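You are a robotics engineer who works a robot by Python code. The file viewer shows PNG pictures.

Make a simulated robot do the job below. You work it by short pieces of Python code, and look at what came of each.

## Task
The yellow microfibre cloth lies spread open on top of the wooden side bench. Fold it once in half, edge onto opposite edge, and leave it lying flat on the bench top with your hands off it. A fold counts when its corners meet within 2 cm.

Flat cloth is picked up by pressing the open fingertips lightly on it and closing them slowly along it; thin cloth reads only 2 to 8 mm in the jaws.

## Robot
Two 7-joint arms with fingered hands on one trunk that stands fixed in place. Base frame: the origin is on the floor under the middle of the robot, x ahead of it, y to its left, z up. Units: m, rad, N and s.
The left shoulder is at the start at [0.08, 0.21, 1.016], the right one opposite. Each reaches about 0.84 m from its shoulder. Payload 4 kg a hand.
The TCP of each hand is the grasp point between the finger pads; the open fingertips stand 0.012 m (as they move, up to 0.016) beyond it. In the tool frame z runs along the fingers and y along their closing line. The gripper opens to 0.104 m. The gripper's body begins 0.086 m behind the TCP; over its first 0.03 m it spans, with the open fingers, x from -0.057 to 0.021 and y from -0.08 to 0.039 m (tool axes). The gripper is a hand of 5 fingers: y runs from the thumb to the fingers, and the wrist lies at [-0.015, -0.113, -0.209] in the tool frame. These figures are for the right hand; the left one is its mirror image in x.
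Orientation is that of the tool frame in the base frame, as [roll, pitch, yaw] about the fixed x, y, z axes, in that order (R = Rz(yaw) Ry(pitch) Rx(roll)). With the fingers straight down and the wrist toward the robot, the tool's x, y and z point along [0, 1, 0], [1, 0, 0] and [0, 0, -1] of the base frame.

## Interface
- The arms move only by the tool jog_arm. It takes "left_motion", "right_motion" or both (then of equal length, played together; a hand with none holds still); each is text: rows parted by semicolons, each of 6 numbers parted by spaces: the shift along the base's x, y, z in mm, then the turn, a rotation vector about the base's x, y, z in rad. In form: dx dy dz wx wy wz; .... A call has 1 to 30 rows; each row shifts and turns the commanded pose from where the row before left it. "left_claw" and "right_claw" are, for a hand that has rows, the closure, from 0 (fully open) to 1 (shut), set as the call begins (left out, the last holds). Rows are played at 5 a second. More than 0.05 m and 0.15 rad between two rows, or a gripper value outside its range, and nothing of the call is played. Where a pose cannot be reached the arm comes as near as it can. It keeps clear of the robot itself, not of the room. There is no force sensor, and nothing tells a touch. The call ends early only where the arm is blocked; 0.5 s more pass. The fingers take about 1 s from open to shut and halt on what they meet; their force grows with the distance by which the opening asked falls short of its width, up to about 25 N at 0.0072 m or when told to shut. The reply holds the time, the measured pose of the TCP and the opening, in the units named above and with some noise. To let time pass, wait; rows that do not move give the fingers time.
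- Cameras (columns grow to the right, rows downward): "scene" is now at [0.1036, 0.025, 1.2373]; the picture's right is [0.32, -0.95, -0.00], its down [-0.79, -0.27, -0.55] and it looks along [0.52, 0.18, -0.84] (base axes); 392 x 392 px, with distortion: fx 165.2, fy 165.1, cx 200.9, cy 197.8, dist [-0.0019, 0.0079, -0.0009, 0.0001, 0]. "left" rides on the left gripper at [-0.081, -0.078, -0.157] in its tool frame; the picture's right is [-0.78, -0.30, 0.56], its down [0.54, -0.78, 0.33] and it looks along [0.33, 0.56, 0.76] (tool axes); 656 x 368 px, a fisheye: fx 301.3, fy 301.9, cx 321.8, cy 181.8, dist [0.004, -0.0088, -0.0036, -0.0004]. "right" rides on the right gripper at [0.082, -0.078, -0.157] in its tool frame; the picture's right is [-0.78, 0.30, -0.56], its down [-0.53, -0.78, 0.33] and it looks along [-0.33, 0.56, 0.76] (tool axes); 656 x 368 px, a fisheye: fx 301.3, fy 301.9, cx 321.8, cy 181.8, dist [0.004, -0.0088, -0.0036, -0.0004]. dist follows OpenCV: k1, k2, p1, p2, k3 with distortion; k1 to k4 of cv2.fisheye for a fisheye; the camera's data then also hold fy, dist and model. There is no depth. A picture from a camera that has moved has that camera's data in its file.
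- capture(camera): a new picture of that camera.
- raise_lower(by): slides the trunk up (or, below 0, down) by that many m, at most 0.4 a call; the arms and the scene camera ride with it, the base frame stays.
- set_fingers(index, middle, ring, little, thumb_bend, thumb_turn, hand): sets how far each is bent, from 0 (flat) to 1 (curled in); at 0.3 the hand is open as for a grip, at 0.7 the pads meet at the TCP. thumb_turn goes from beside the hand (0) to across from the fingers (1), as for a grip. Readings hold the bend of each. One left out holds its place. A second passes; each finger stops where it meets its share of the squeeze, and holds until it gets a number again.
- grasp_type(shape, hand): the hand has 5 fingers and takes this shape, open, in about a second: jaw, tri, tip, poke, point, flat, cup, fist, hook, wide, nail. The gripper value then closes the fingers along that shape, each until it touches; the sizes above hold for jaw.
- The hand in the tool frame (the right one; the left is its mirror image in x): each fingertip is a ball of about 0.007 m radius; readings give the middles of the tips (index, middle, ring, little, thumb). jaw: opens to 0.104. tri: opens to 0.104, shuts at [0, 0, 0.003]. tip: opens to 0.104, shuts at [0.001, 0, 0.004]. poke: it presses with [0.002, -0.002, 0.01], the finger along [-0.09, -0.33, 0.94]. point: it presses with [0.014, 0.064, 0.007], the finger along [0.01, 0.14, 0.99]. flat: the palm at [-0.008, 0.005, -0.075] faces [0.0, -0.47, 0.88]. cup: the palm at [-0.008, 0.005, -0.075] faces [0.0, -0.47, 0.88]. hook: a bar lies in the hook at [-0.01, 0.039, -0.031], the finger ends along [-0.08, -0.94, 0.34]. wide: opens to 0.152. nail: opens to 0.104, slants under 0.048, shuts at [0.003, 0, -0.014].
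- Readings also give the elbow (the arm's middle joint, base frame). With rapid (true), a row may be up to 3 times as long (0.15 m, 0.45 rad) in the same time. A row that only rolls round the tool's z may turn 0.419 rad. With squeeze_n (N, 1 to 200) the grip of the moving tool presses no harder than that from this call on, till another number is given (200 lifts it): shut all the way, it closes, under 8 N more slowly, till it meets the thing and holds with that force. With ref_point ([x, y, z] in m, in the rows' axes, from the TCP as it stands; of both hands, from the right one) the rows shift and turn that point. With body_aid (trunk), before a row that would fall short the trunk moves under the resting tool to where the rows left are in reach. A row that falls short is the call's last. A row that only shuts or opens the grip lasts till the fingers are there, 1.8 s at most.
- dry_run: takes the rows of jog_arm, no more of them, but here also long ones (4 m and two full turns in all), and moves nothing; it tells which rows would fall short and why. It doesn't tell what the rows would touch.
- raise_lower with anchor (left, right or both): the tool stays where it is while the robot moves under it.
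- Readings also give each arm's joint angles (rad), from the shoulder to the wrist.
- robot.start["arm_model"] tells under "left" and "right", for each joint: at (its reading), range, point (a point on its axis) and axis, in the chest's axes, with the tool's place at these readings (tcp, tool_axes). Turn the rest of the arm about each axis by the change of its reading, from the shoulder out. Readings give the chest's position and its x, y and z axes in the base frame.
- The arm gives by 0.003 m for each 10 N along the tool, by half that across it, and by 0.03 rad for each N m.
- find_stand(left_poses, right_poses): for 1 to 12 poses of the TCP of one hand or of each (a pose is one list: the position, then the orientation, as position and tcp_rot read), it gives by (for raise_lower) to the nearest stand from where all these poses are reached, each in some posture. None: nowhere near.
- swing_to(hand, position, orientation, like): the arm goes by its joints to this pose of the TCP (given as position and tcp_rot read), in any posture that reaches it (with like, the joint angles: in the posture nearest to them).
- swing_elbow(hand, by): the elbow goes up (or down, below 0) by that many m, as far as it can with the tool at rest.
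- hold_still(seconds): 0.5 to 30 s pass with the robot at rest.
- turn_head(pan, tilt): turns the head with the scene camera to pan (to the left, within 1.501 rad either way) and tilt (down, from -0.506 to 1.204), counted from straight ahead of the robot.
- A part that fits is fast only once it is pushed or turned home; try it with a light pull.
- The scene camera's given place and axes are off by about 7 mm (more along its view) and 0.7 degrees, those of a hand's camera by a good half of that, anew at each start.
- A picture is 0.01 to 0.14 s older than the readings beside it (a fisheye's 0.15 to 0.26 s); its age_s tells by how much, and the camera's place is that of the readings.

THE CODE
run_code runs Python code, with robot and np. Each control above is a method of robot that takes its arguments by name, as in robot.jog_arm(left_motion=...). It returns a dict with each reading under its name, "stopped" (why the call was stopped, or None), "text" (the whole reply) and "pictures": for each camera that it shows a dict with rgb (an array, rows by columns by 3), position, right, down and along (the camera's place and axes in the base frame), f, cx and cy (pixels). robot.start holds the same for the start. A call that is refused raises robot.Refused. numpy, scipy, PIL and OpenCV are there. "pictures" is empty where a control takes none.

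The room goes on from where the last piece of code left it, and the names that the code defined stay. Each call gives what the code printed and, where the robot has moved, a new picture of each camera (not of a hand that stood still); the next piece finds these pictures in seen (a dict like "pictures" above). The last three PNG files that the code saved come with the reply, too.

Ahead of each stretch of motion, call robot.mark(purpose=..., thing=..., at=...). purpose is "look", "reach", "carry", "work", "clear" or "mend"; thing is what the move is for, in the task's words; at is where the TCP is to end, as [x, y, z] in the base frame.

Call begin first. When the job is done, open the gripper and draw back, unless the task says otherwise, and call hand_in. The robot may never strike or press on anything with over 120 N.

Request:
begin()

```text
The code runs in /workdir/runs/start0.
clock: 0.0
left_position: [0.4171, 0.2678, 0.7898]
left_tcp_rot: [-3.14, -0.001, 1.571]
left_grip_width: 0.1038
left_shape: jaw
left_bend: [0.3, 0.3, 0.3, 0.3, 0.3, 0.97]
left_fingertips: [[-0.006, 0.0578, 0.0034], [0.0111, 0.0586, 0.0035], [0.0283, 0.0602, -0.0002], [0.0425, 0.0575, -0.0186], [0.0004, -0.0589, 0.0026]]
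left_joint angles: [0.197, 0.407, 0.133, 2.21, 0.162, -1.991, -0.223]
left_elbow: [0.1786, 0.2272, 0.7347]
right_position: [0.4883, -0.0683, 0.7589]
right_tcp_rot: [-3.14, 0.0, 1.57]
right_grip_width: 0.1036
right_shape: jaw
right_bend: [0.3, 0.3, 0.3, 0.3, 0.3, 0.97]
right_fingertips: [[0.0059, 0.0576, 0.0029], [-0.0112, 0.0591, 0.004], [-0.0278, 0.0597, 0.0002], [-0.0434, 0.0566, -0.0186], [-0.0006, -0.0581, 0.0022]]
right_joint angles: [-0.428, 0.485, 0.024, 1.874, -0.253, -1.745, 0.279]
right_elbow: [0.1907, -0.1572, 0.7397]
trunk travel left (down, up): [-0.391, 0.449]
chest position: [0.0012, 0.0005, 1.0163]
chest axes: [[1.0, -0.0002, -0.0021], [0.0002, 1.0, -0.0005], [0.0021, 0.0005, 1.0]]
head pan, tilt: [0.332, 0.988]
at 0 s; pictures: scene, right, left
```

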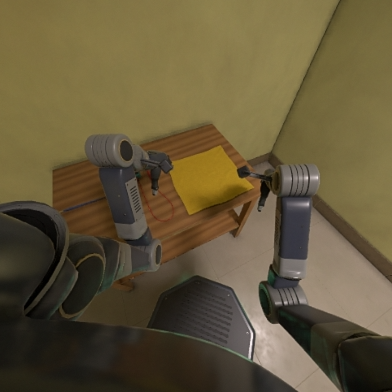

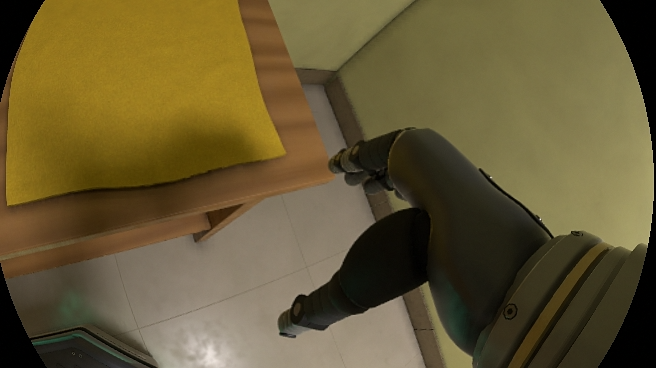

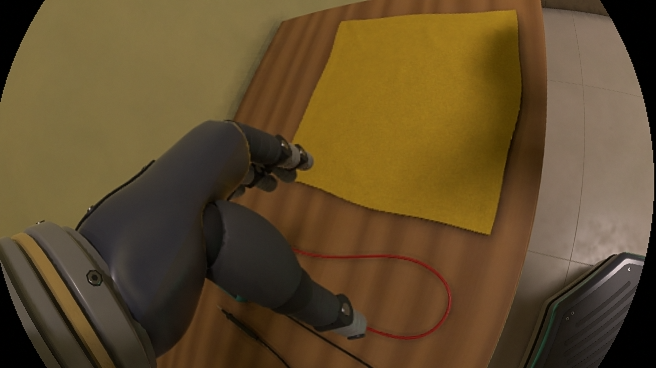

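```python
import cv2, json
from PIL import Image
print(robot.start.keys())
P=robot.start['pictures']
for k,v in P.items():
    print(k,{a:(b if a!='rgb' else b.shape) for a,b in v.items()})
    im=Image.fromarray(v['rgb'])
    s=3 if k=='scene' else 2
    im.resize((im.width*s,im.height*s),Image.LANCZOS).save(f'{k}0.png')
print(robot.start['arm_model'])
print(robot.start['text'])
```

```text
dict_keys(['stopped', 'text', 'clock', 'left_position', 'left_tcp_rot', 'left_grip_width', 'left_shape', 'left_bend', 'left_fingertips', 'left_joint angles', 'left_elbow', 'right_position', 'right_tcp_rot', 'right_grip_width', 'right_shape', 'right_bend', 'right_fingertips', 'right_joint angles', 'right_elbow', 'trunk travel left (down, up)', 'chest position', 'chest axes', 'head pan, tilt', 'pictures', 'arm_model'])
scene {'position': array([0.1036, 0.025 , 1.2373]), 'right': array([ 3.249e-01, -9.457e-01, -2.000e-04]), 'down': array([-0.7904, -0.2714, -0.5492]), 'along': array([ 0.5193,  0.1786, -0.8357]), 'f': 165.2, 'cx': 200.9, 'cy': 197.8, 'fy': 165.1, 'dist': array([-0.0019,  0.0079, -0.0009,  0.0001,  0.    ]), 'model': 'radial', 'age_s': 0.048, 'rgb': (392, 392, 3)}
right {'position': array([0.4108, 0.0133, 0.9141]), 'right': array([ 0.2961, -0.7756,  0.5576]), 'down': array([-0.7774, -0.5348, -0.331 ]), 'along': array([ 0.5549, -0.3354, -0.7613]), 'f': 301.3, 'cx': 321.8, 'cy': 181.8, 'fy': 301.9, 'dist': array([ 0.004 , -0.0088, -0.0036, -0.0004]), 'model': 'fisheye', 'age_s': 0.162, 'rgb': (368, 656, 3)}
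left {'position': array([0.3408, 0.1867, 0.9478]), 'right': array([-0.2971, -0.7761, -0.5563]), 'down': array([-0.7764,  0.5356, -0.3324]), 'along': array([ 0.5558,  0.3331, -0.7616]), 'f': 301.3, 'cx': 321.8, 'cy': 181.8, 'fy': 301.9, 'dist': array([ 0.004 , -0.0088, -0.0036, -0.0004]), 'model': 'fisheye', 'age_s': 0.217, 'rgb': (368, 656, 3)}
{'left': {'at': [0.19722, 0.40753, 0.13299, 2.20871, 0.16197, -1.99107, -0.2227], 'range': [[-1.8675, 1.8675], [-1.15192, 2.16421], [-2.56563, 2.56563], [0.03491, 2.56563], [-2.86234, 2.86234], [-2.00713, 2.00713], [-3.00197, 3.00197]], 'point': [[0.0777, 0.2094, 0.0704], [0.0778, 0.2095, 0.0004], [0.113, 0.2165, -0.0822], [0.1777, 0.2267, -0.2827], [0.2055, 0.2411, -0.1898], [0.2999, 0.2821, -0.0136], [0.3422, 0.2821, -0.0694]], 'axis': [[-0.0021, -0.0005, 1.0], [0.196, -0.9806, -0.0001], [-0.3905, -0.0782, 0.9173], [0.3135, -0.9481, 0.0527], [-0.4627, -0.201, -0.8634], [0.1758, -0.9754, 0.1329], [-0.6044, -0.0004, 0.7967]], 'slides': [False, False, False, False, False, False, False], 'tcp': [0.4141, 0.2672, -0.2225], 'tool_axes': [[0.0002, 1.0, 0.0006], [1.0, -0.0002, 0.0033], [0.0033, 0.0006, -1.0]]}, 'right': {'at': [-0.42708, 0.48573, 0.02391, 1.87396, -0.2536, -1.74585, 0.2789], 'range': [[-1.8675, 1.8675], [-1.15192, 2.16421], [-2.56563, 2.56563], [0.03491, 2.56563], [-2.86234, 2.86234], [-2.00713, 2.00713], [-3.00197, 3.00197]], 'point': [[0.0777, -0.2106, 0.0702], [0.0778, -0.2105, 0.0002], [0.1162, -0.1931, -0.0793], [0.1896, -0.1593, -0.2742], [0.2389, -0.139, -0.1919], [0.3713, -0.0838, -0.0468], [0.4136, -0.0838, -0.1026]], 'axis': [[0.0021, 0.0005, -1.0], [0.4142, -0.9102, 0.0004], [0.4269, 0.1939, -0.8833], [0.3949, -0.9187, -0.0108], [0.649, 0.2706, 0.7111], [0.2191, -0.9615, 0.1659], [0.6045, 0.0003, -0.7966]], 'slides':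 [False, False, False, False, False, False, False], 'tcp': [0.4855, -0.0688, -0.2557], 'tool_axes': [[0.0002, 1.0, 0.0006], [1.0, -0.0002, 0.0033], [0.0033, 0.0006, -1.0]]}}
clock: 0.0
left_position: [0.4171, 0.2678, 0.7898]
left_tcp_rot: [-3.14, -0.001, 1.571]
left_grip_width: 0.1038
left_shape: jaw
left_bend: [0.3, 0.3, 0.3, 0.3, 0.3, 0.97]
left_fingertips: [[-0.006, 0.0578, 0.0034], [0.0111, 0.0586, 0.0035], [0.0283, 0.0602, -0.0002], [0.0425, 0.0575, -0.0186], [0.0004, -0.0589, 0.0026]]
left_joint angles: [0.197, 0.407, 0.133, 2.21, 0.162, -1.991, -0.223]
left_elbow: [0.1786, 0.2272, 0.7347]
right_position: [0.4883, -0.0683, 0.7589]
right_tcp_rot: [-3.14, 0.0, 1.57]
right_grip_width: 0.1036
right_shape: jaw
right_bend: [0.3, 0.3, 0.3, 0.3, 0.3, 0.97]
right_fingertips: [[0.0059, 0.0576, 0.0029], [-0.0112, 0.0591, 0.004], [-0.0278, 0.0597, 0.0002], [-0.0434, 0.0566, -0.0186], [-0.0006, -0.0581, 0.0022]]
right_joint angles: [-0.428, 0.485, 0.024, 1.874, -0.253, -1.745, 0.279]
right_elbow: [0.1907, -0.1572, 0.7397]
trunk travel left (down, up): [-0.391, 0.449]
chest position: [0.0012, 0.0005, 1.0163]
chest axes: [[1.0, -0.0002, -0.0021], [0.0002, 1.0, -0.0005], [0.0021, 0.0005, 1.0]]
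head pan, tilt: [0.332, 0.988]
at 0 s; pictures: scene0.png, right0.png, left0.png
```

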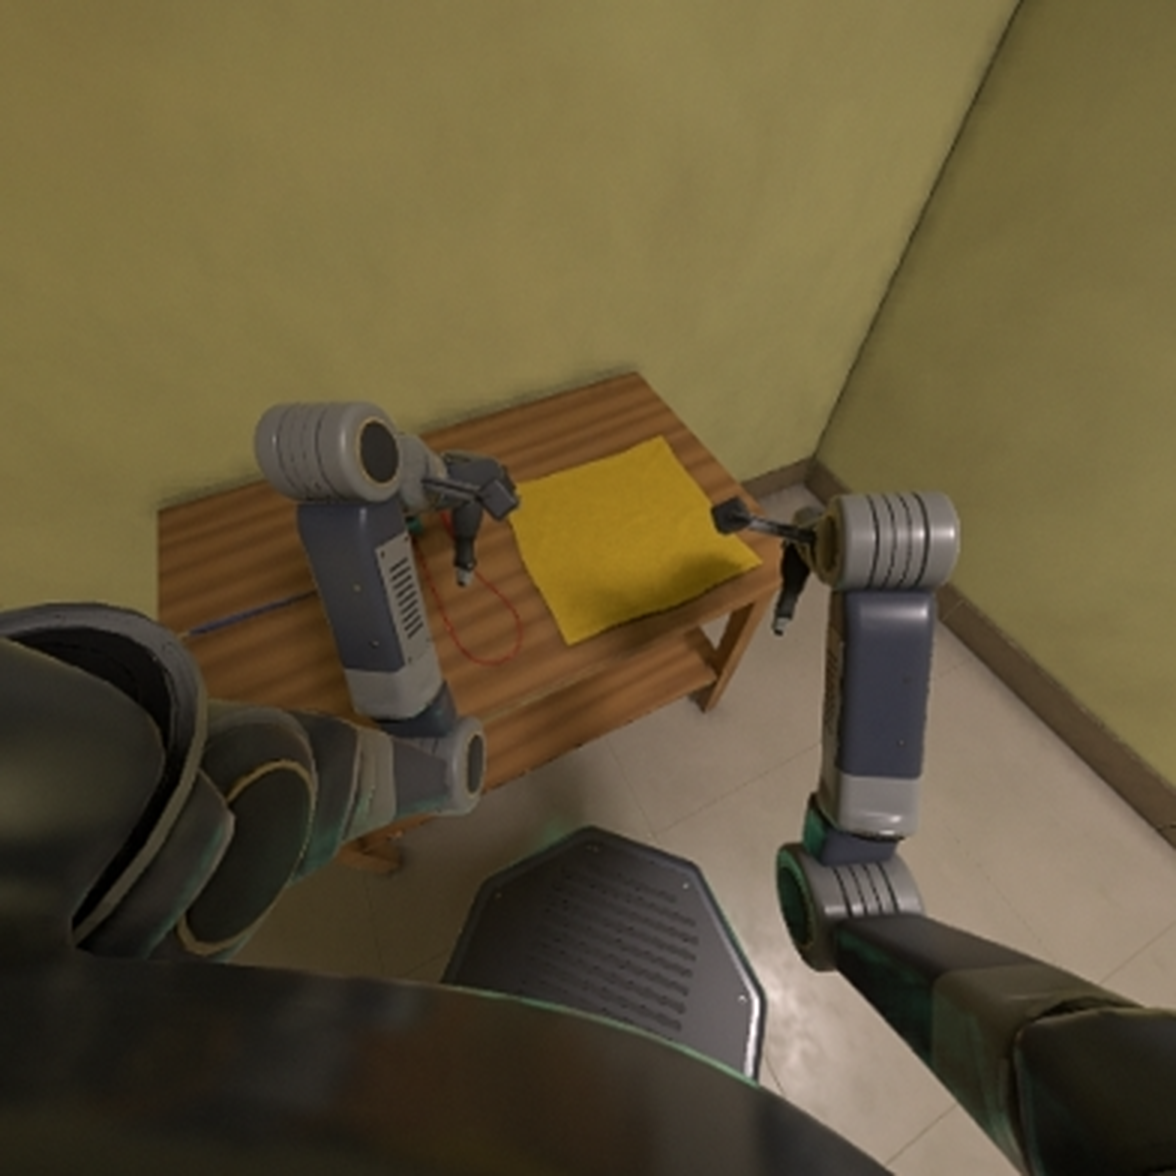

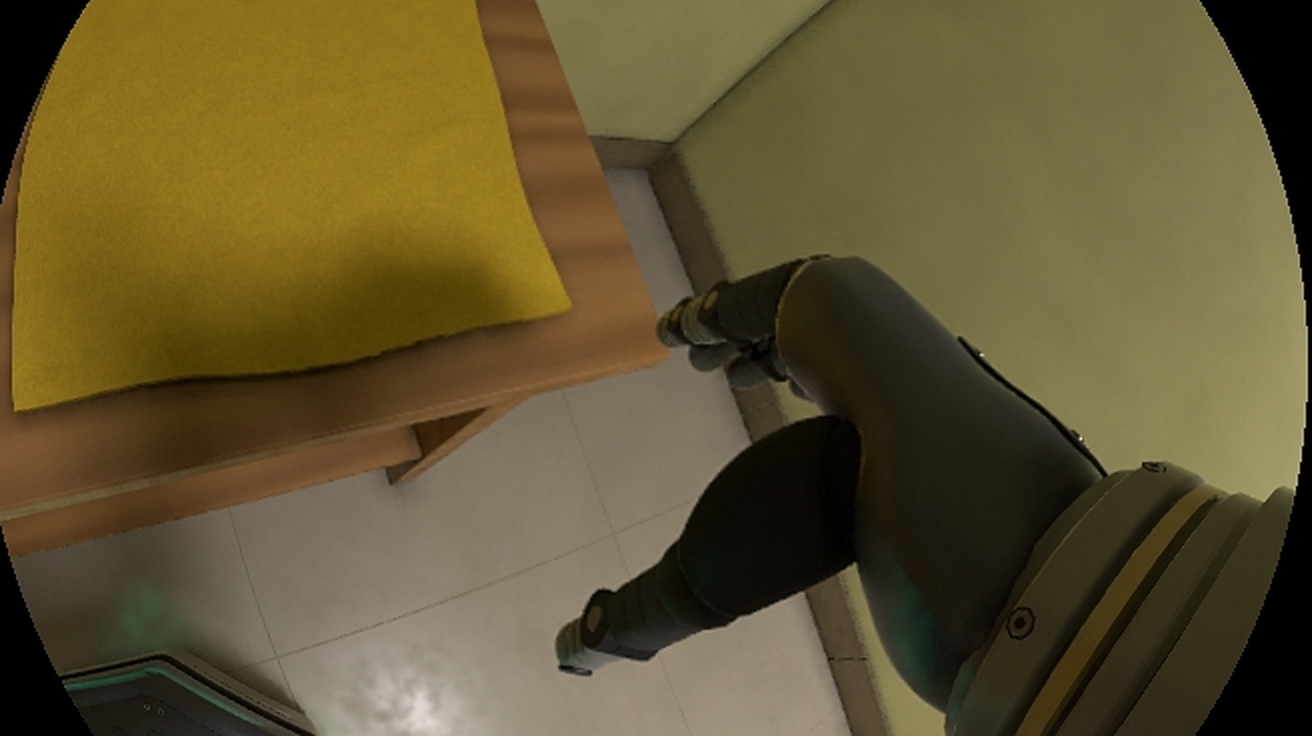

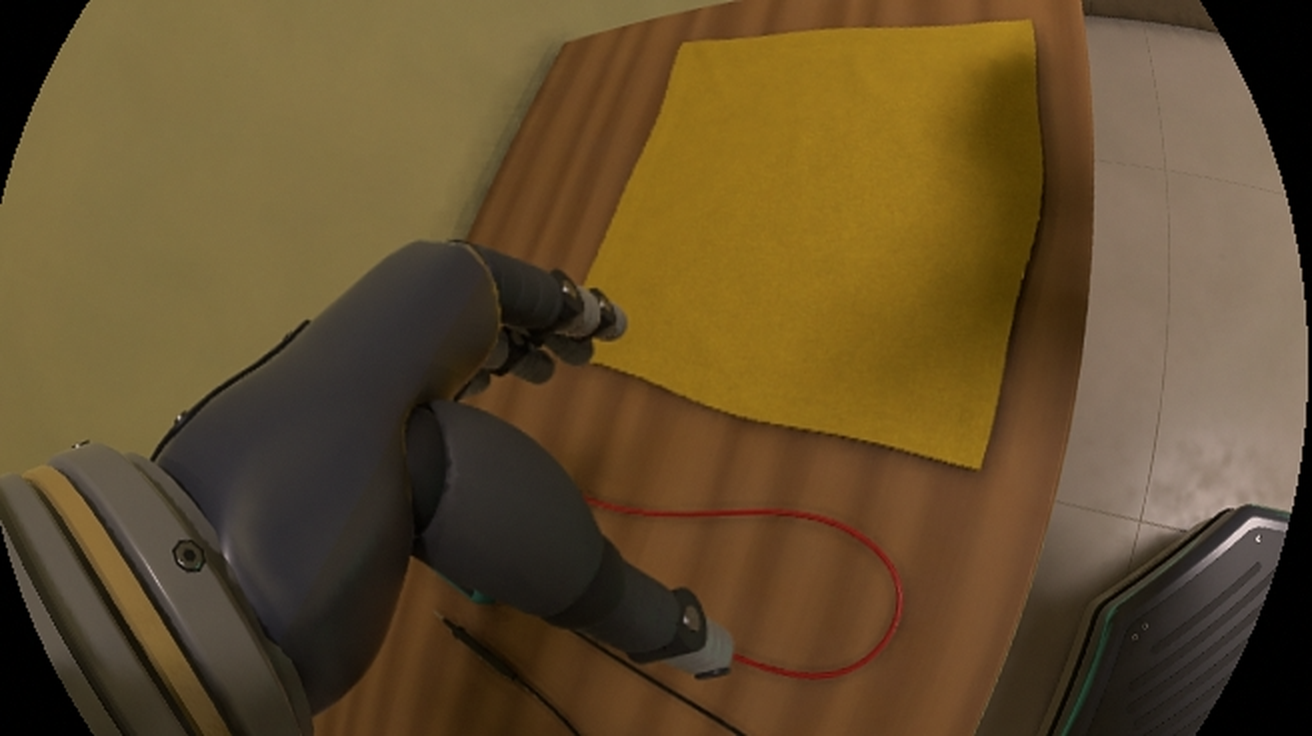

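```python
from scipy.spatial.transform import Rotation as Ro
def KD(c):
    return np.array([[c['f'],0,c['cx']],[0,c['fy'],c['cy']],[0,0,1.]]),np.array(c['dist'],float)
def Rc(c): return np.array([c['right'],c['down'],c['along']],float).T
def ray(c,u,v):
    K,D=KD(c); p=np.array([[[u,v]]],float)
    if c['model']=='fisheye':
        x=(u-c['cx'])/c['f']; y=(v-c['cy'])/c['fy']; td=np.hypot(x,y); t=td
        for i in range(30):
            t=td/(1+D[0]*t**2+D[1]*t**4+D[2]*t**6+D[3]*t**8)
        d=np.array([np.sin(t)*x/td,np.sin(t)*y/td,np.cos(t)])
    else:
        q=cv2.undistortPoints(p,K,D)[0,0]; d=np.array([q[0],q[1],1.])
    d=Rc(c)@d
    return np.array(c['position'],float),d/np.linalg.norm(d)
def proj(c,X):
    X=np.atleast_2d(np.array(X,float)); Y=(X-np.array(c['position']))@Rc(c); K,D=KD(c)
    if c['model']=='fisheye':
        r=np.hypot(Y[:,0],Y[:,1]); t=np.arctan2(r,Y[:,2]); td=t*(1+D[0]*t**2+D[1]*t**4+D[2]*t**6+D[3]*t**8)
        return np.stack([c['cx']+c['f']*td*Y[:,0]/r,c['cy']+c['fy']*td*Y[:,1]/r],1)
    return cv2.projectPoints(Y,np.zeros(3),np.zeros(3),K,D)[0][:,0]
def tri(rays):
    A=np.zeros((3,3));b=np.zeros(3)
    for o,d in rays:
        M=np.eye(3)-np.outer(d,d);A+=M;b+=M@o
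    X=np.linalg.solve(A,b)
    return X,[round(float(np.linalg.norm(np.cross(X-o,d))),4) for o,d in rays]
def onz(c,u,v,z):
    o,d=ray(c,u,v); return o+d*(z-o[2])/d[2]
np.set_printoptions(precision=4,suppress=True)
def px(u,v,s): return ((u+.5)/s-.5,(v+.5)/s-.5)
obs={'NL':{'scene':px(568,644,3),'right':px(15,411,2),'left':px(980,469,2)},
'NR':{'scene':px(762,562,3),'right':px(572,308,2),'left':px(1032,19,2)},
'FR':{'scene':px(661,436,3),'left':px(681,43,2)},
'bFR':{'scene':px(637,372,3),'left':px(564,43,2)},
}
for n,o in obs.items():
    print(n,tri([ray(P[k],*uv) for k,uv in o.items()]))
    if 'right' in o: print('  hands',tri([ray(P[k],*uv) for k,uv in o.items() if k!='scene']))
```

```text
NL (array([0.3984, 0.1754, 0.6149]), [0.0046, 0.0001, 0.0046])
  hands (array([0.3996, 0.1722, 0.6217]), [0.001, 0.001])
NR (array([ 0.6212, -0.0549,  0.6313]), [0.0049, 0.0004, 0.0053])
  hands (array([ 0.6209, -0.0534,  0.6355]), [0.0027, 0.0027])
FR (array([0.8331, 0.1673, 0.6455]), [0.0032, 0.0032])
bFR (array([1.0149, 0.2679, 0.6393]), [0.0025, 0.0025])
at 0 s; pictures: none, as the robot has not moved
```

```python
def topdown(c,z,x0=0.2,x1=1.1,y0=-0.25,y1=0.75,res=0.001,grid=True):
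    xs=np.arange(x1,x0,-res); ys=np.arange(y1,y0,-res)
    Y,X=np.meshgrid(ys,xs)
    pts=np.stack([X.ravel(),Y.ravel(),np.full(X.size,z)],1)
    uv=proj(c,pts).reshape(X.shape+(2,)).astype(np.float32)
    im=cv2.remap(c['rgb'],uv[...,0],uv[...,1],cv2.INTER_CUBIC)
    if grid:
        im=im.copy()
        st=0.1 if res>0.0006 else 0.05
        for x in np.arange(np.ceil(x0/st)*st,x1,st):
            r=int(round((x1-x)/res)); ov=im.copy(); cv2.line(ov,(0,r),(im.shape[1],r),(255,255,255),1); im=cv2.addWeighted(ov,.3,im,.7,0); cv2.putText(im,f'{x:.2f}',(2,r-2),0,0.4,(255,255,255))
        for y in np.arange(np.ceil(y0/st)*st,y1,st):
            r=int(round((y1-y)/res)); ov=im.copy(); cv2.line(ov,(r,0),(r,im.shape[0]),(255,255,255),1); im=cv2.addWeighted(ov,.3,im,.7,0); cv2.putText(im,f'{y:.2f}',(r+2,12),0,0.4,(255,255,255))
    return im
for k in P: Image.fromarray(topdown(P[k],0.625,x0=0.0,x1=1.1,y0=-0.25,y1=1.1 if k=='scene' else 0.75)).save(f'td_{k}.png')
```

```text
at 0 s; pictures: td_scene.png, td_right.png, td_left.png
```

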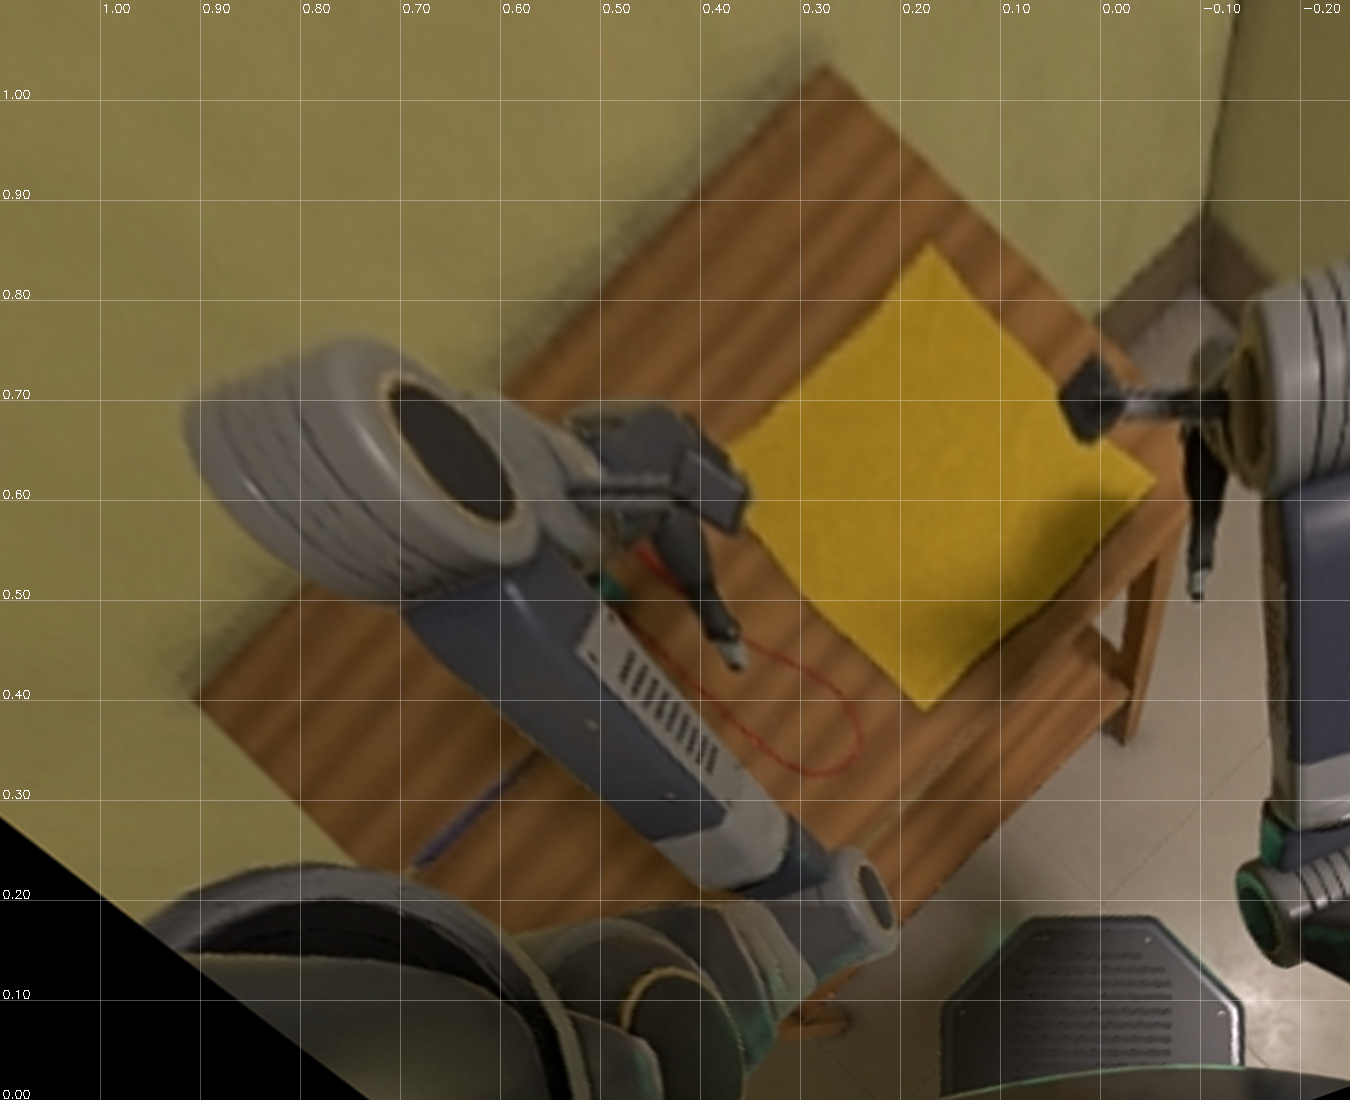

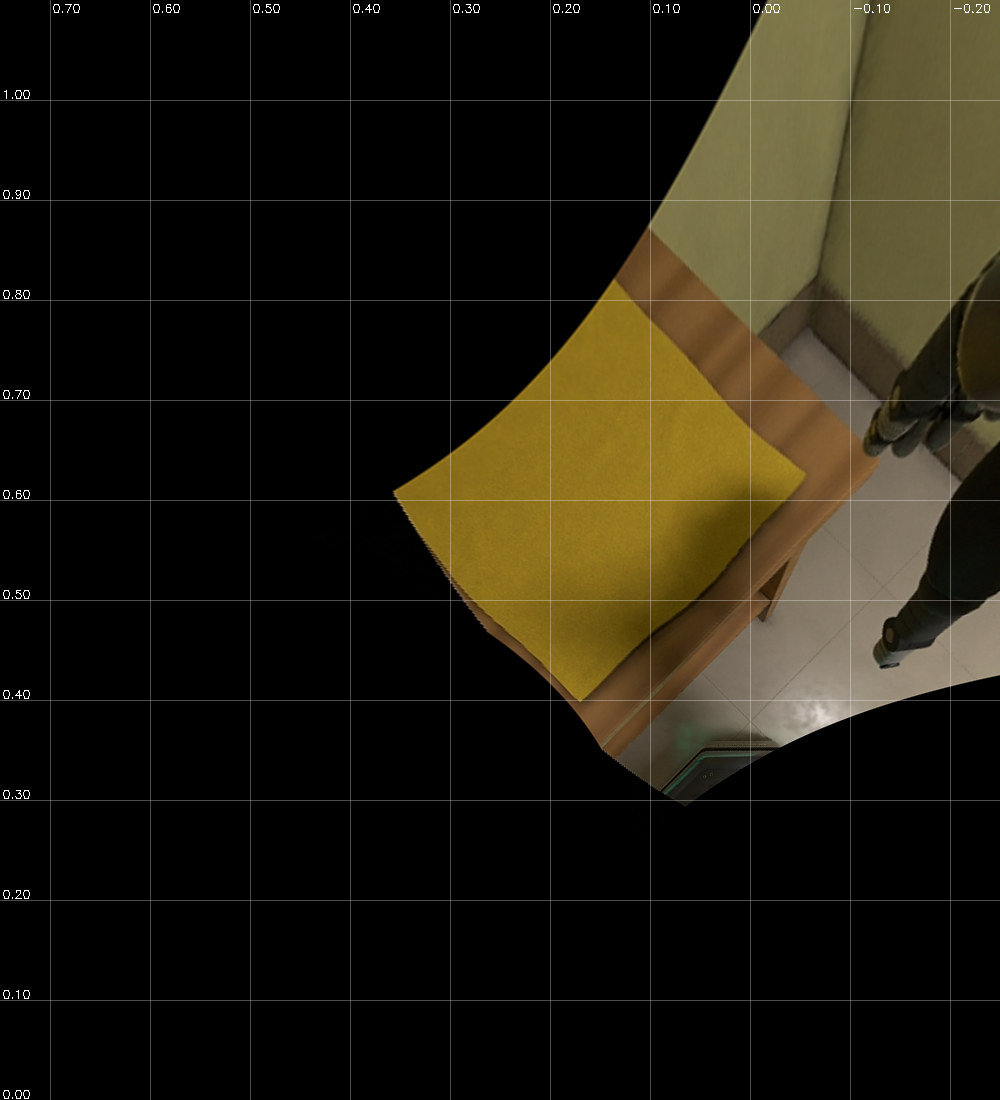

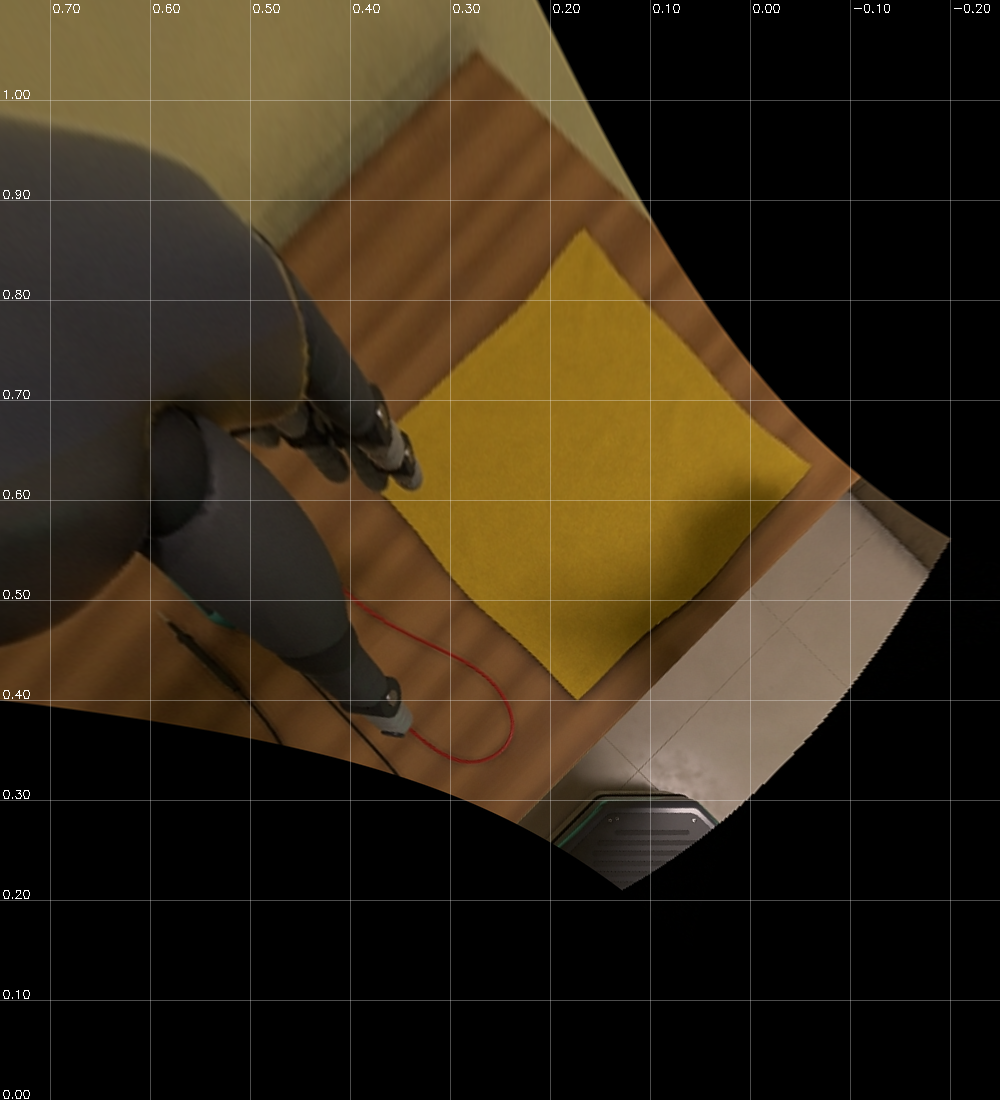

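```python
def avgcap(cam,n=4):
    ims=[];c=None
    for i in range(n):
        r=robot.capture(camera=cam); c=dict(r['pictures'][cam]); ims.append(c['rgb'].astype(float))
    c['rgb']=np.clip(np.mean(ims,0)+.5,0,255).astype(np.uint8); return c
V0={k:avgcap(k) for k in ['scene','left','right']}
def crop(c,u0,v0,u1,v1,s,name,gain=1.0):
    im=c['rgb'][v0:v1,u0:u1]
    im=cv2.resize(im,None,fx=s,fy=s,interpolation=cv2.INTER_CUBIC)
    im=np.clip(im.astype(float)*gain,0,255).astype(np.uint8)
    Image.fromarray(im).save(name)
crop(V0['right'],0,0,350,240,4,'a.png',1.4)
crop(V0['left'],270,0,560,250,4,'b.png',1.4)
crop(V0['scene'],140,110,280,240,8,'c.png',1.3)
for k in V0: print(k,V0[k]['position'],V0[k]['along'])
```

```text
scene [0.1036 0.025  1.2373] [ 0.5193  0.1786 -0.8357]
left [0.3408 0.1867 0.9478] [ 0.5558  0.3331 -0.7616]
right [0.4108 0.0133 0.9141] [ 0.5549 -0.3354 -0.7613]
at 0 s; pictures: a.png, b.png, c.png
```

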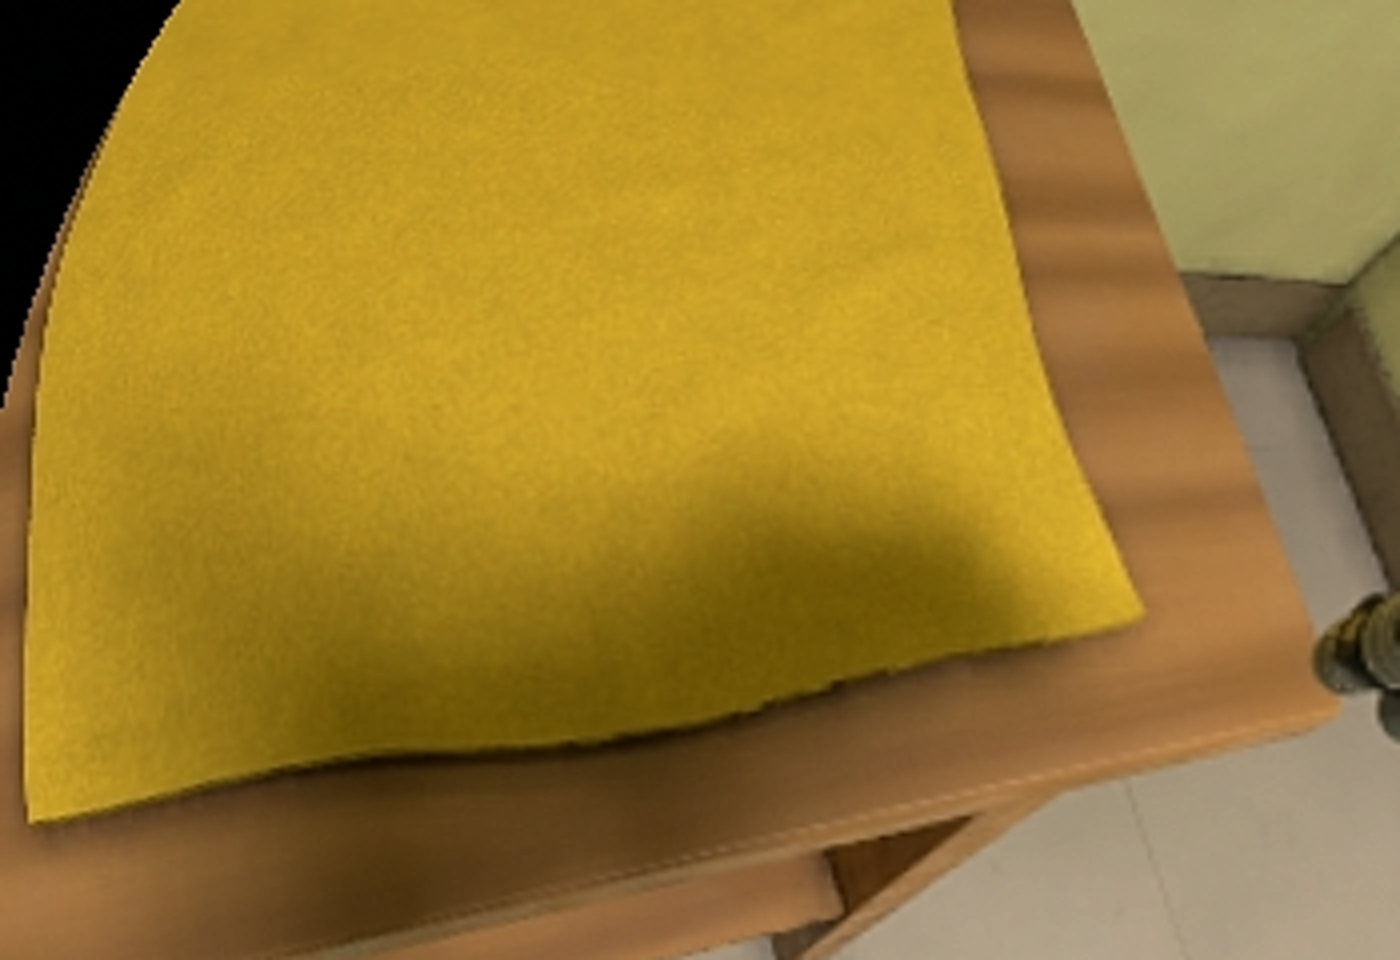

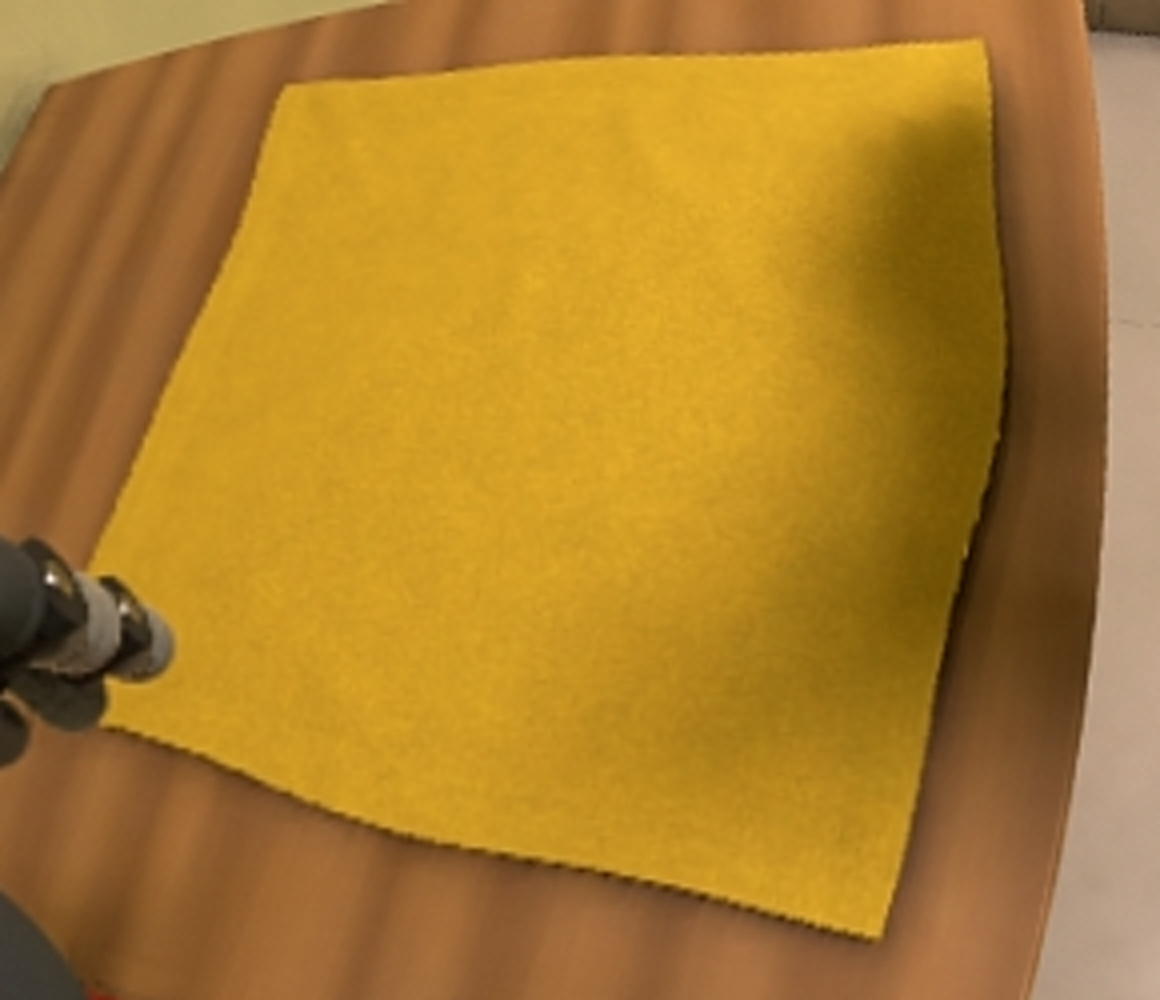

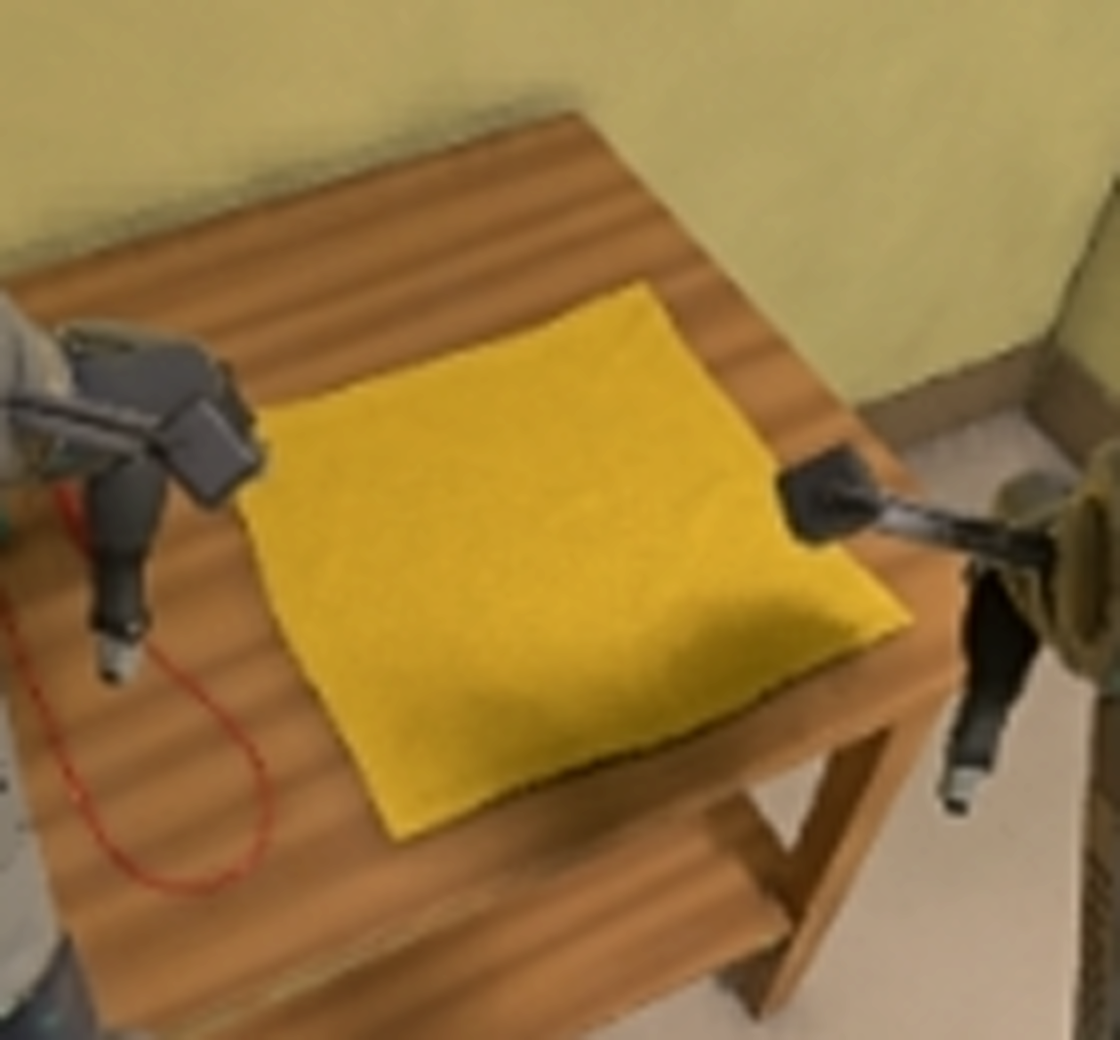

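```python
from scipy.optimize import least_squares
def cp(u,v,s,u0,v0): return ((u+.5)/s-.5+u0,(v+.5)/s-.5+v0)
OBS=[('right',V0['right'],'N',cp(28,824,4,0,0)),('right',V0['right'],'R',cp(1146,614,4,0,0)),
('left',V0['left'],'N',cp(880,940,4,270,0)),('left',V0['left'],'R',cp(984,38,4,270,0)),('left',V0['left'],'F',cp(283,86,4,270,0)),('left',V0['left'],'bFR',cp(50,87,4,270,0)),
('scene',V0['scene'],'N',cp(396,843,8,140,110)),('scene',V0['scene'],'R',cp(914,620,8,140,110)),('scene',V0['scene'],'F',cp(643,280,8,140,110)),('scene',V0['scene'],'bFR',cp(577,111,8,140,110))]
def adj(c,e):
    c=dict(c); R=Rc(c); U,_,Vt=np.linalg.svd(R); R=U@Vt
    c['position']=np.array(c['position'])+R@e[:3]
    R=R@Ro.from_rotvec(e[3:]).as_matrix(); c['right'],c['down'],c['along']=R.T
    return c
cams=['scene','left','right']
def fit(OBS,init,z0=0.63):
    names=list(init)
    def un(p):
        E={k:p[6*i:6*i+6] for i,k in enumerate(cams)}; z=p[18]
        X={n:np.array([p[19+2*i],p[20+2*i],z-(0.003 if n[0]=='b' else 0)]) for i,n in enumerate(names)}
        return E,z,X
    def res(p):
        E,z,X=un(p); r=[]
        for k,c,n,uv in OBS: r+=list((proj(adj(c,E[k]),X[n])[0]-uv)/(0.4 if k=='scene' else 0.7))
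        for k in cams:
            s=(0.005,0.008) if k=='scene' else (0.0025,0.005)
            r+=list(E[k][:3]/s[0])+list(E[k][3:]/s[1])
        return np.array(r)
    p0=np.r_[np.zeros(18),z0,np.concatenate([init[n][:2] for n in names])]
    s=least_squares(res,p0,x_scale=0.01); C=np.linalg.inv(s.jac.T@s.jac)
    E,z,X=un(s.x); print('z',z,'+-',np.sqrt(C[18,18]),'cost',s.cost); return E,z,X,s
init={'N':[.4,.172],'R':[.62,-.055],'F':[.85,.17],'bFR':[1.03,.27]}
E,zc,X,s=fit(OBS,init); print(E,X)
print(np.linalg.norm(X['N']-X['R']),np.linalg.norm(X['F']-X['R']))
Lc=X['N']+X['F']-X['R']; print('L',Lc)
def Rt(yaw,pitch=0,lean=0):
    # yaw of the closing line from +x; pitch>0: fingers point toward tool y; lean about closing line
    R0=np.array([[0,1,0],[1,0,0],[0,0,-1.]]).T
    return Ro.from_euler('z',yaw,degrees=True).as_matrix()@Ro.from_euler('y',-pitch,degrees=True).as_matrix()@Ro.from_euler('x',lean,degrees=True).as_matrix()@R0
def pose(p,R): return [float(a) for a in p]+[float(a) for a in Ro.from_matrix(R).as_euler('xyz')]
print(pose([0,0,0],Rt(0)))
for yaw,pit,lean in [(-45,0,0),(-45,0,30),(-45,15,20),(-20,15,0),(-20,20,0),(0,15,0),(0,20,0),(0,25,0)]:
    r=robot.find_stand(left_poses=[pose([0.81,0.17,0.65],Rt(yaw,pit,lean))])
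    print(yaw,pit,lean,r['text'])
```

```text
z 0.6167974898373094 +- 0.00511421605320776 cost 3.2394267318404086
{'scene': array([ 0.002 , -0.0033,  0.0008,  0.0022,  0.0024, -0.0017]), 'left': array([ 0.0009,  0.0023,  0.0015, -0.0042, -0.0027,  0.0027]), 'right': array([ 0.0019, -0.0005, -0.0012, -0.0003,  0.0018,  0.0016])} {'N': array([0.3985, 0.1752, 0.6168]), 'R': array([ 0.6352, -0.0606,  0.6168]), 'F': array([0.877 , 0.1709, 0.6168]), 'bFR': array([1.0628, 0.2785, 0.6138])}
0.33413157186625386 0.33476199879297414
L [0.6403 0.4068 0.6168]
[0.0, 0.0, 0.0, 3.141592653589793, 0.0, 1.5707963267948966]
-45 0 0 by: None
-45 0 30 by: None
-45 15 20 by: None
-20 15 0 by: None
-20 20 0 by: -0.2
0 15 0 by: -0.2
0 20 0 by: -0.2
0 25 0 by: -0.2
at 0 s; pictures: scene
```

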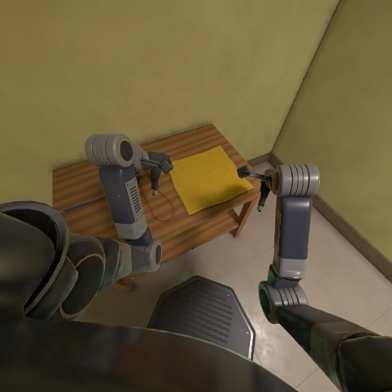

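```python
u=np.array([1,-1,0])/2**.5; v=np.array([1,1,0])/2**.5; ez=np.array([0,0,1.])
S=robot.start
def Rof(r,h): return Ro.from_euler('xyz',r[h+'_tcp_rot']).as_matrix()
cmd={h:(np.array(S[h+'_position']),Rt(0)) for h in ['left','right']}
def rows_of(start,poses):
    p,R=start; out=[]
    for q,Q in poses:
        d=(np.array(q)-p)*1000; w=Ro.from_matrix(Q@R.T).as_rotvec()
        out.append(' '.join(f'{a:.2f}' for a in d)+' '+' '.join(f'{a:.5f}' for a in w)); p,R=np.array(q),Q
    return '; '.join(out)
def lin(a,b,n,ease=True):
    out=[]; w=Ro.from_matrix(b[1]@a[1].T).as_rotvec()
    for i in range(1,n+1):
        t=i/n
        if ease: t=0.5*t+0.5*(t*t*(3-2*t))
        out.append((np.array(a[0])+t*(np.array(b[0])-np.array(a[0])),Ro.from_rotvec(w*t).as_matrix()@a[1]))
    return out
N=X['N']
gl=Lc+0.03*u-0.02*v; gr=N+0.03*u+0.02*v
for yl,yr in [(-45,-45),(-40,-35),(-45,-25)]:
    a=lin(cmd['left'],(gl+0.08*ez,Rt(yl)),10); b=lin(cmd['right'],(gr+0.08*ez,Rt(yr)),10)
    a+=lin(a[-1],(gl+0.01*ez,Rt(yl)),3); b+=lin(b[-1],(gr+0.01*ez,Rt(yr)),3)
    r=robot.dry_run(left_motion=rows_of(cmd['left'],a),right_motion=rows_of(cmd['right'],b))
    print(yl,yr,r['text'])
```

```text
-45 -45 every row is in reach
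left fingertips at the last pose, as now bent (base frame): [[0.684, 0.326, 0.626], [0.697, 0.337, 0.625], [0.709, 0.348, 0.629], [0.718, 0.361, 0.648], [0.605, 0.413, 0.627]]
right fingertips at the last pose, as now bent (base frame): [[0.479, 0.131, 0.623], [0.467, 0.119, 0.622], [0.455, 0.107, 0.626], [0.443, 0.097, 0.645], [0.392, 0.21, 0.624]]
-40 -35 every row is in reach
left fingertips at the last pose, as now bent (base frame): [[0.688, 0.329, 0.626], [0.699, 0.342, 0.625], [0.711, 0.354, 0.629], [0.718, 0.367, 0.648], [0.602, 0.409, 0.627]]
right fingertips at the last pose, as now bent (base frame): [[0.484, 0.14, 0.623], [0.475, 0.125, 0.622], [0.466, 0.111, 0.626], [0.455, 0.1, 0.645], [0.385, 0.202, 0.624]]
-45 -25 every row is in reach
left fingertips at the last pose, as now bent (base frame): [[0.684, 0.326, 0.626], [0.697, 0.337, 0.625], [0.709, 0.348, 0.629], [0.718, 0.361, 0.648], [0.605, 0.413, 0.627]]
right fingertips at the last pose, as now bent (base frame): [[0.488, 0.149, 0.623], [0.482, 0.133, 0.622], [0.475, 0.118, 0.626], [0.467, 0.105, 0.645], [0.38, 0.193, 0.624]]
at 0 s; pictures: scene
```

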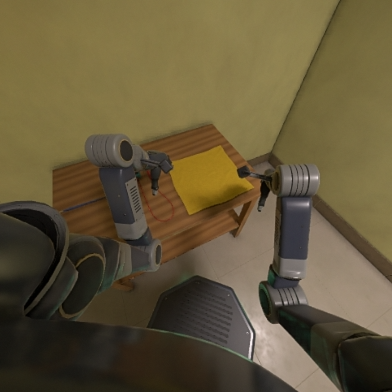

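```python
LOG=[]
def go(L=None,Rr=None,**kw):
    a={}
    if L is not None: a['left_motion']=rows_of(cmd['left'],L)
    if Rr is not None: a['right_motion']=rows_of(cmd['right'],Rr)
    r=robot.jog_arm(**a,**kw)
    if L is not None: cmd['left']=(np.array(L[-1][0]),L[-1][1])
    if Rr is not None: cmd['right']=(np.array(Rr[-1][0]),Rr[-1][1])
    LOG.append(r); show(r); return r
def show(r):
    print('t',r['clock'],'stopped',r['stopped'],'chest',r.get('chest position'))
    for h in ['left','right']:
        p=np.array(r[h+'_position']);R=Rof(r,h)
        print(h,p,'err',(p-cmd[h][0])*1000,'rot err',Ro.from_matrix(R@cmd[h][1].T).as_rotvec(),'w',r[h+'_grip_width'],'elbow',r[h+'_elbow'],'q',r[h+'_joint angles'])
        T=np.array(r[h+'_fingertips']); print('   tips tool',T[[0,1,2,4]].tolist(),'z',(p+T@R.T)[[0,1,2,4],2],'bend',r[h+'_bend'])
gl=Lc+0.037*u-0.02*v; gr=N+0.037*u+0.02*v
hl=np.r_[gl[:2],0.69]; hr=np.r_[gr[:2],0.69]
a=lin(cmd['left'],(hl,Rt(-45)),9); a+=[a[-1]]
b=lin(cmd['right'],(hr,Rt(-35)),10)
print(robot.dry_run(left_motion=rows_of(cmd['left'],a),right_motion=rows_of(cmd['right'],b))['text'])
robot.mark(purpose='reach',thing='yellow microfibre cloth',at=[float(x) for x in hl])
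r=go(a,b,left_claw=0.45,right_claw=0.45)
```

```text
every row is in reach
left fingertips at the last pose, as now bent (base frame): [[0.689, 0.321, 0.689], [0.701, 0.332, 0.688], [0.714, 0.344, 0.692], [0.723, 0.356, 0.711], [0.61, 0.408, 0.69]]
right fingertips at the last pose, as now bent (base frame): [[0.489, 0.135, 0.687], [0.481, 0.12, 0.686], [0.471, 0.106, 0.69], [0.461, 0.095, 0.709], [0.39, 0.197, 0.688]]
t 3.2 stopped None chest [0.0039, 0.0021, 1.0152]
left [0.6536 0.3686 0.6908] err [1.2877 2.1422 0.8   ] rot err [-0.0031  0.004  -0.0004] w 0.0566 elbow [0.3192, 0.3148, 0.8684] q [0.433, 1.127, 0.106, 0.49, 0.525, -1.429, -1.299]
   tips tool [[-0.0065, 0.0358, 0.0041], [0.0107, 0.0365, 0.0042], [0.027, 0.0358, 0.0003], [0.0001, -0.0371, 0.0027]] z [0.6867 0.6865 0.6903 0.6881] bend [0.48, 0.48, 0.48, 0.48, 0.49, 1.0]
right [0.4371 0.1618 0.691 ] err [-1.7075 -1.4175  1.    ] rot err [-0.0036  0.0018  0.0011] w 0.0567 elbow [0.201, -0.0333, 0.8037] q [-0.991, 0.845, -0.082, 0.998, -0.611, -1.847, 1.484]
   tips tool [[0.0067, 0.0351, 0.0034], [-0.0105, 0.0356, 0.0039], [-0.0263, 0.0365, 0.0001], [-0.0014, -0.0368, 0.0026]] z [0.6876 0.6872 0.691  0.6884] bend [0.48, 0.48, 0.48, 0.48, 0.49, 1.0]
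at 3 s; pictures: scene, right, left
```

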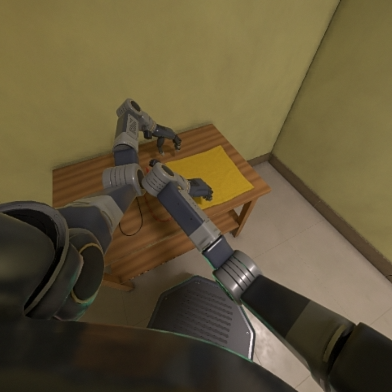

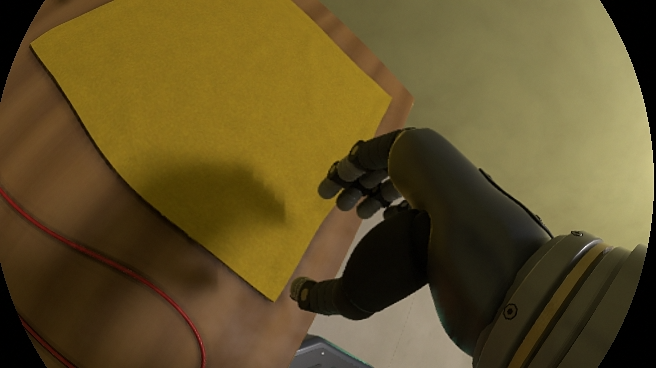

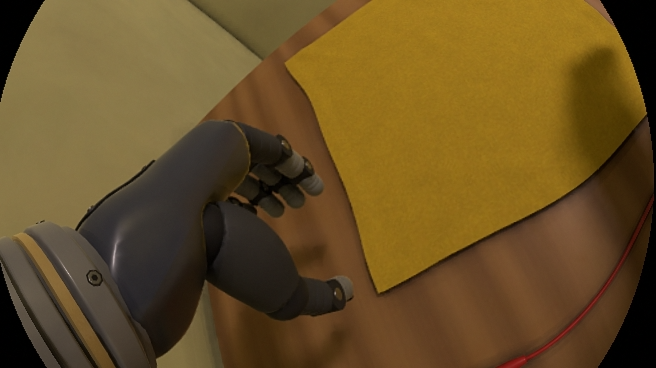

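```python
V1={k:avgcap(k) for k in ['scene','left','right']}
crop(V1['right'],0,0,440,368,3,'a.png',1.4)
crop(V1['left'],220,0,656,368,3,'b.png',1.4)
crop(V1['scene'],100,90,280,240,7,'c.png',1.3)
```

```text
at 3 s; pictures: a.png, b.png, c.png
```

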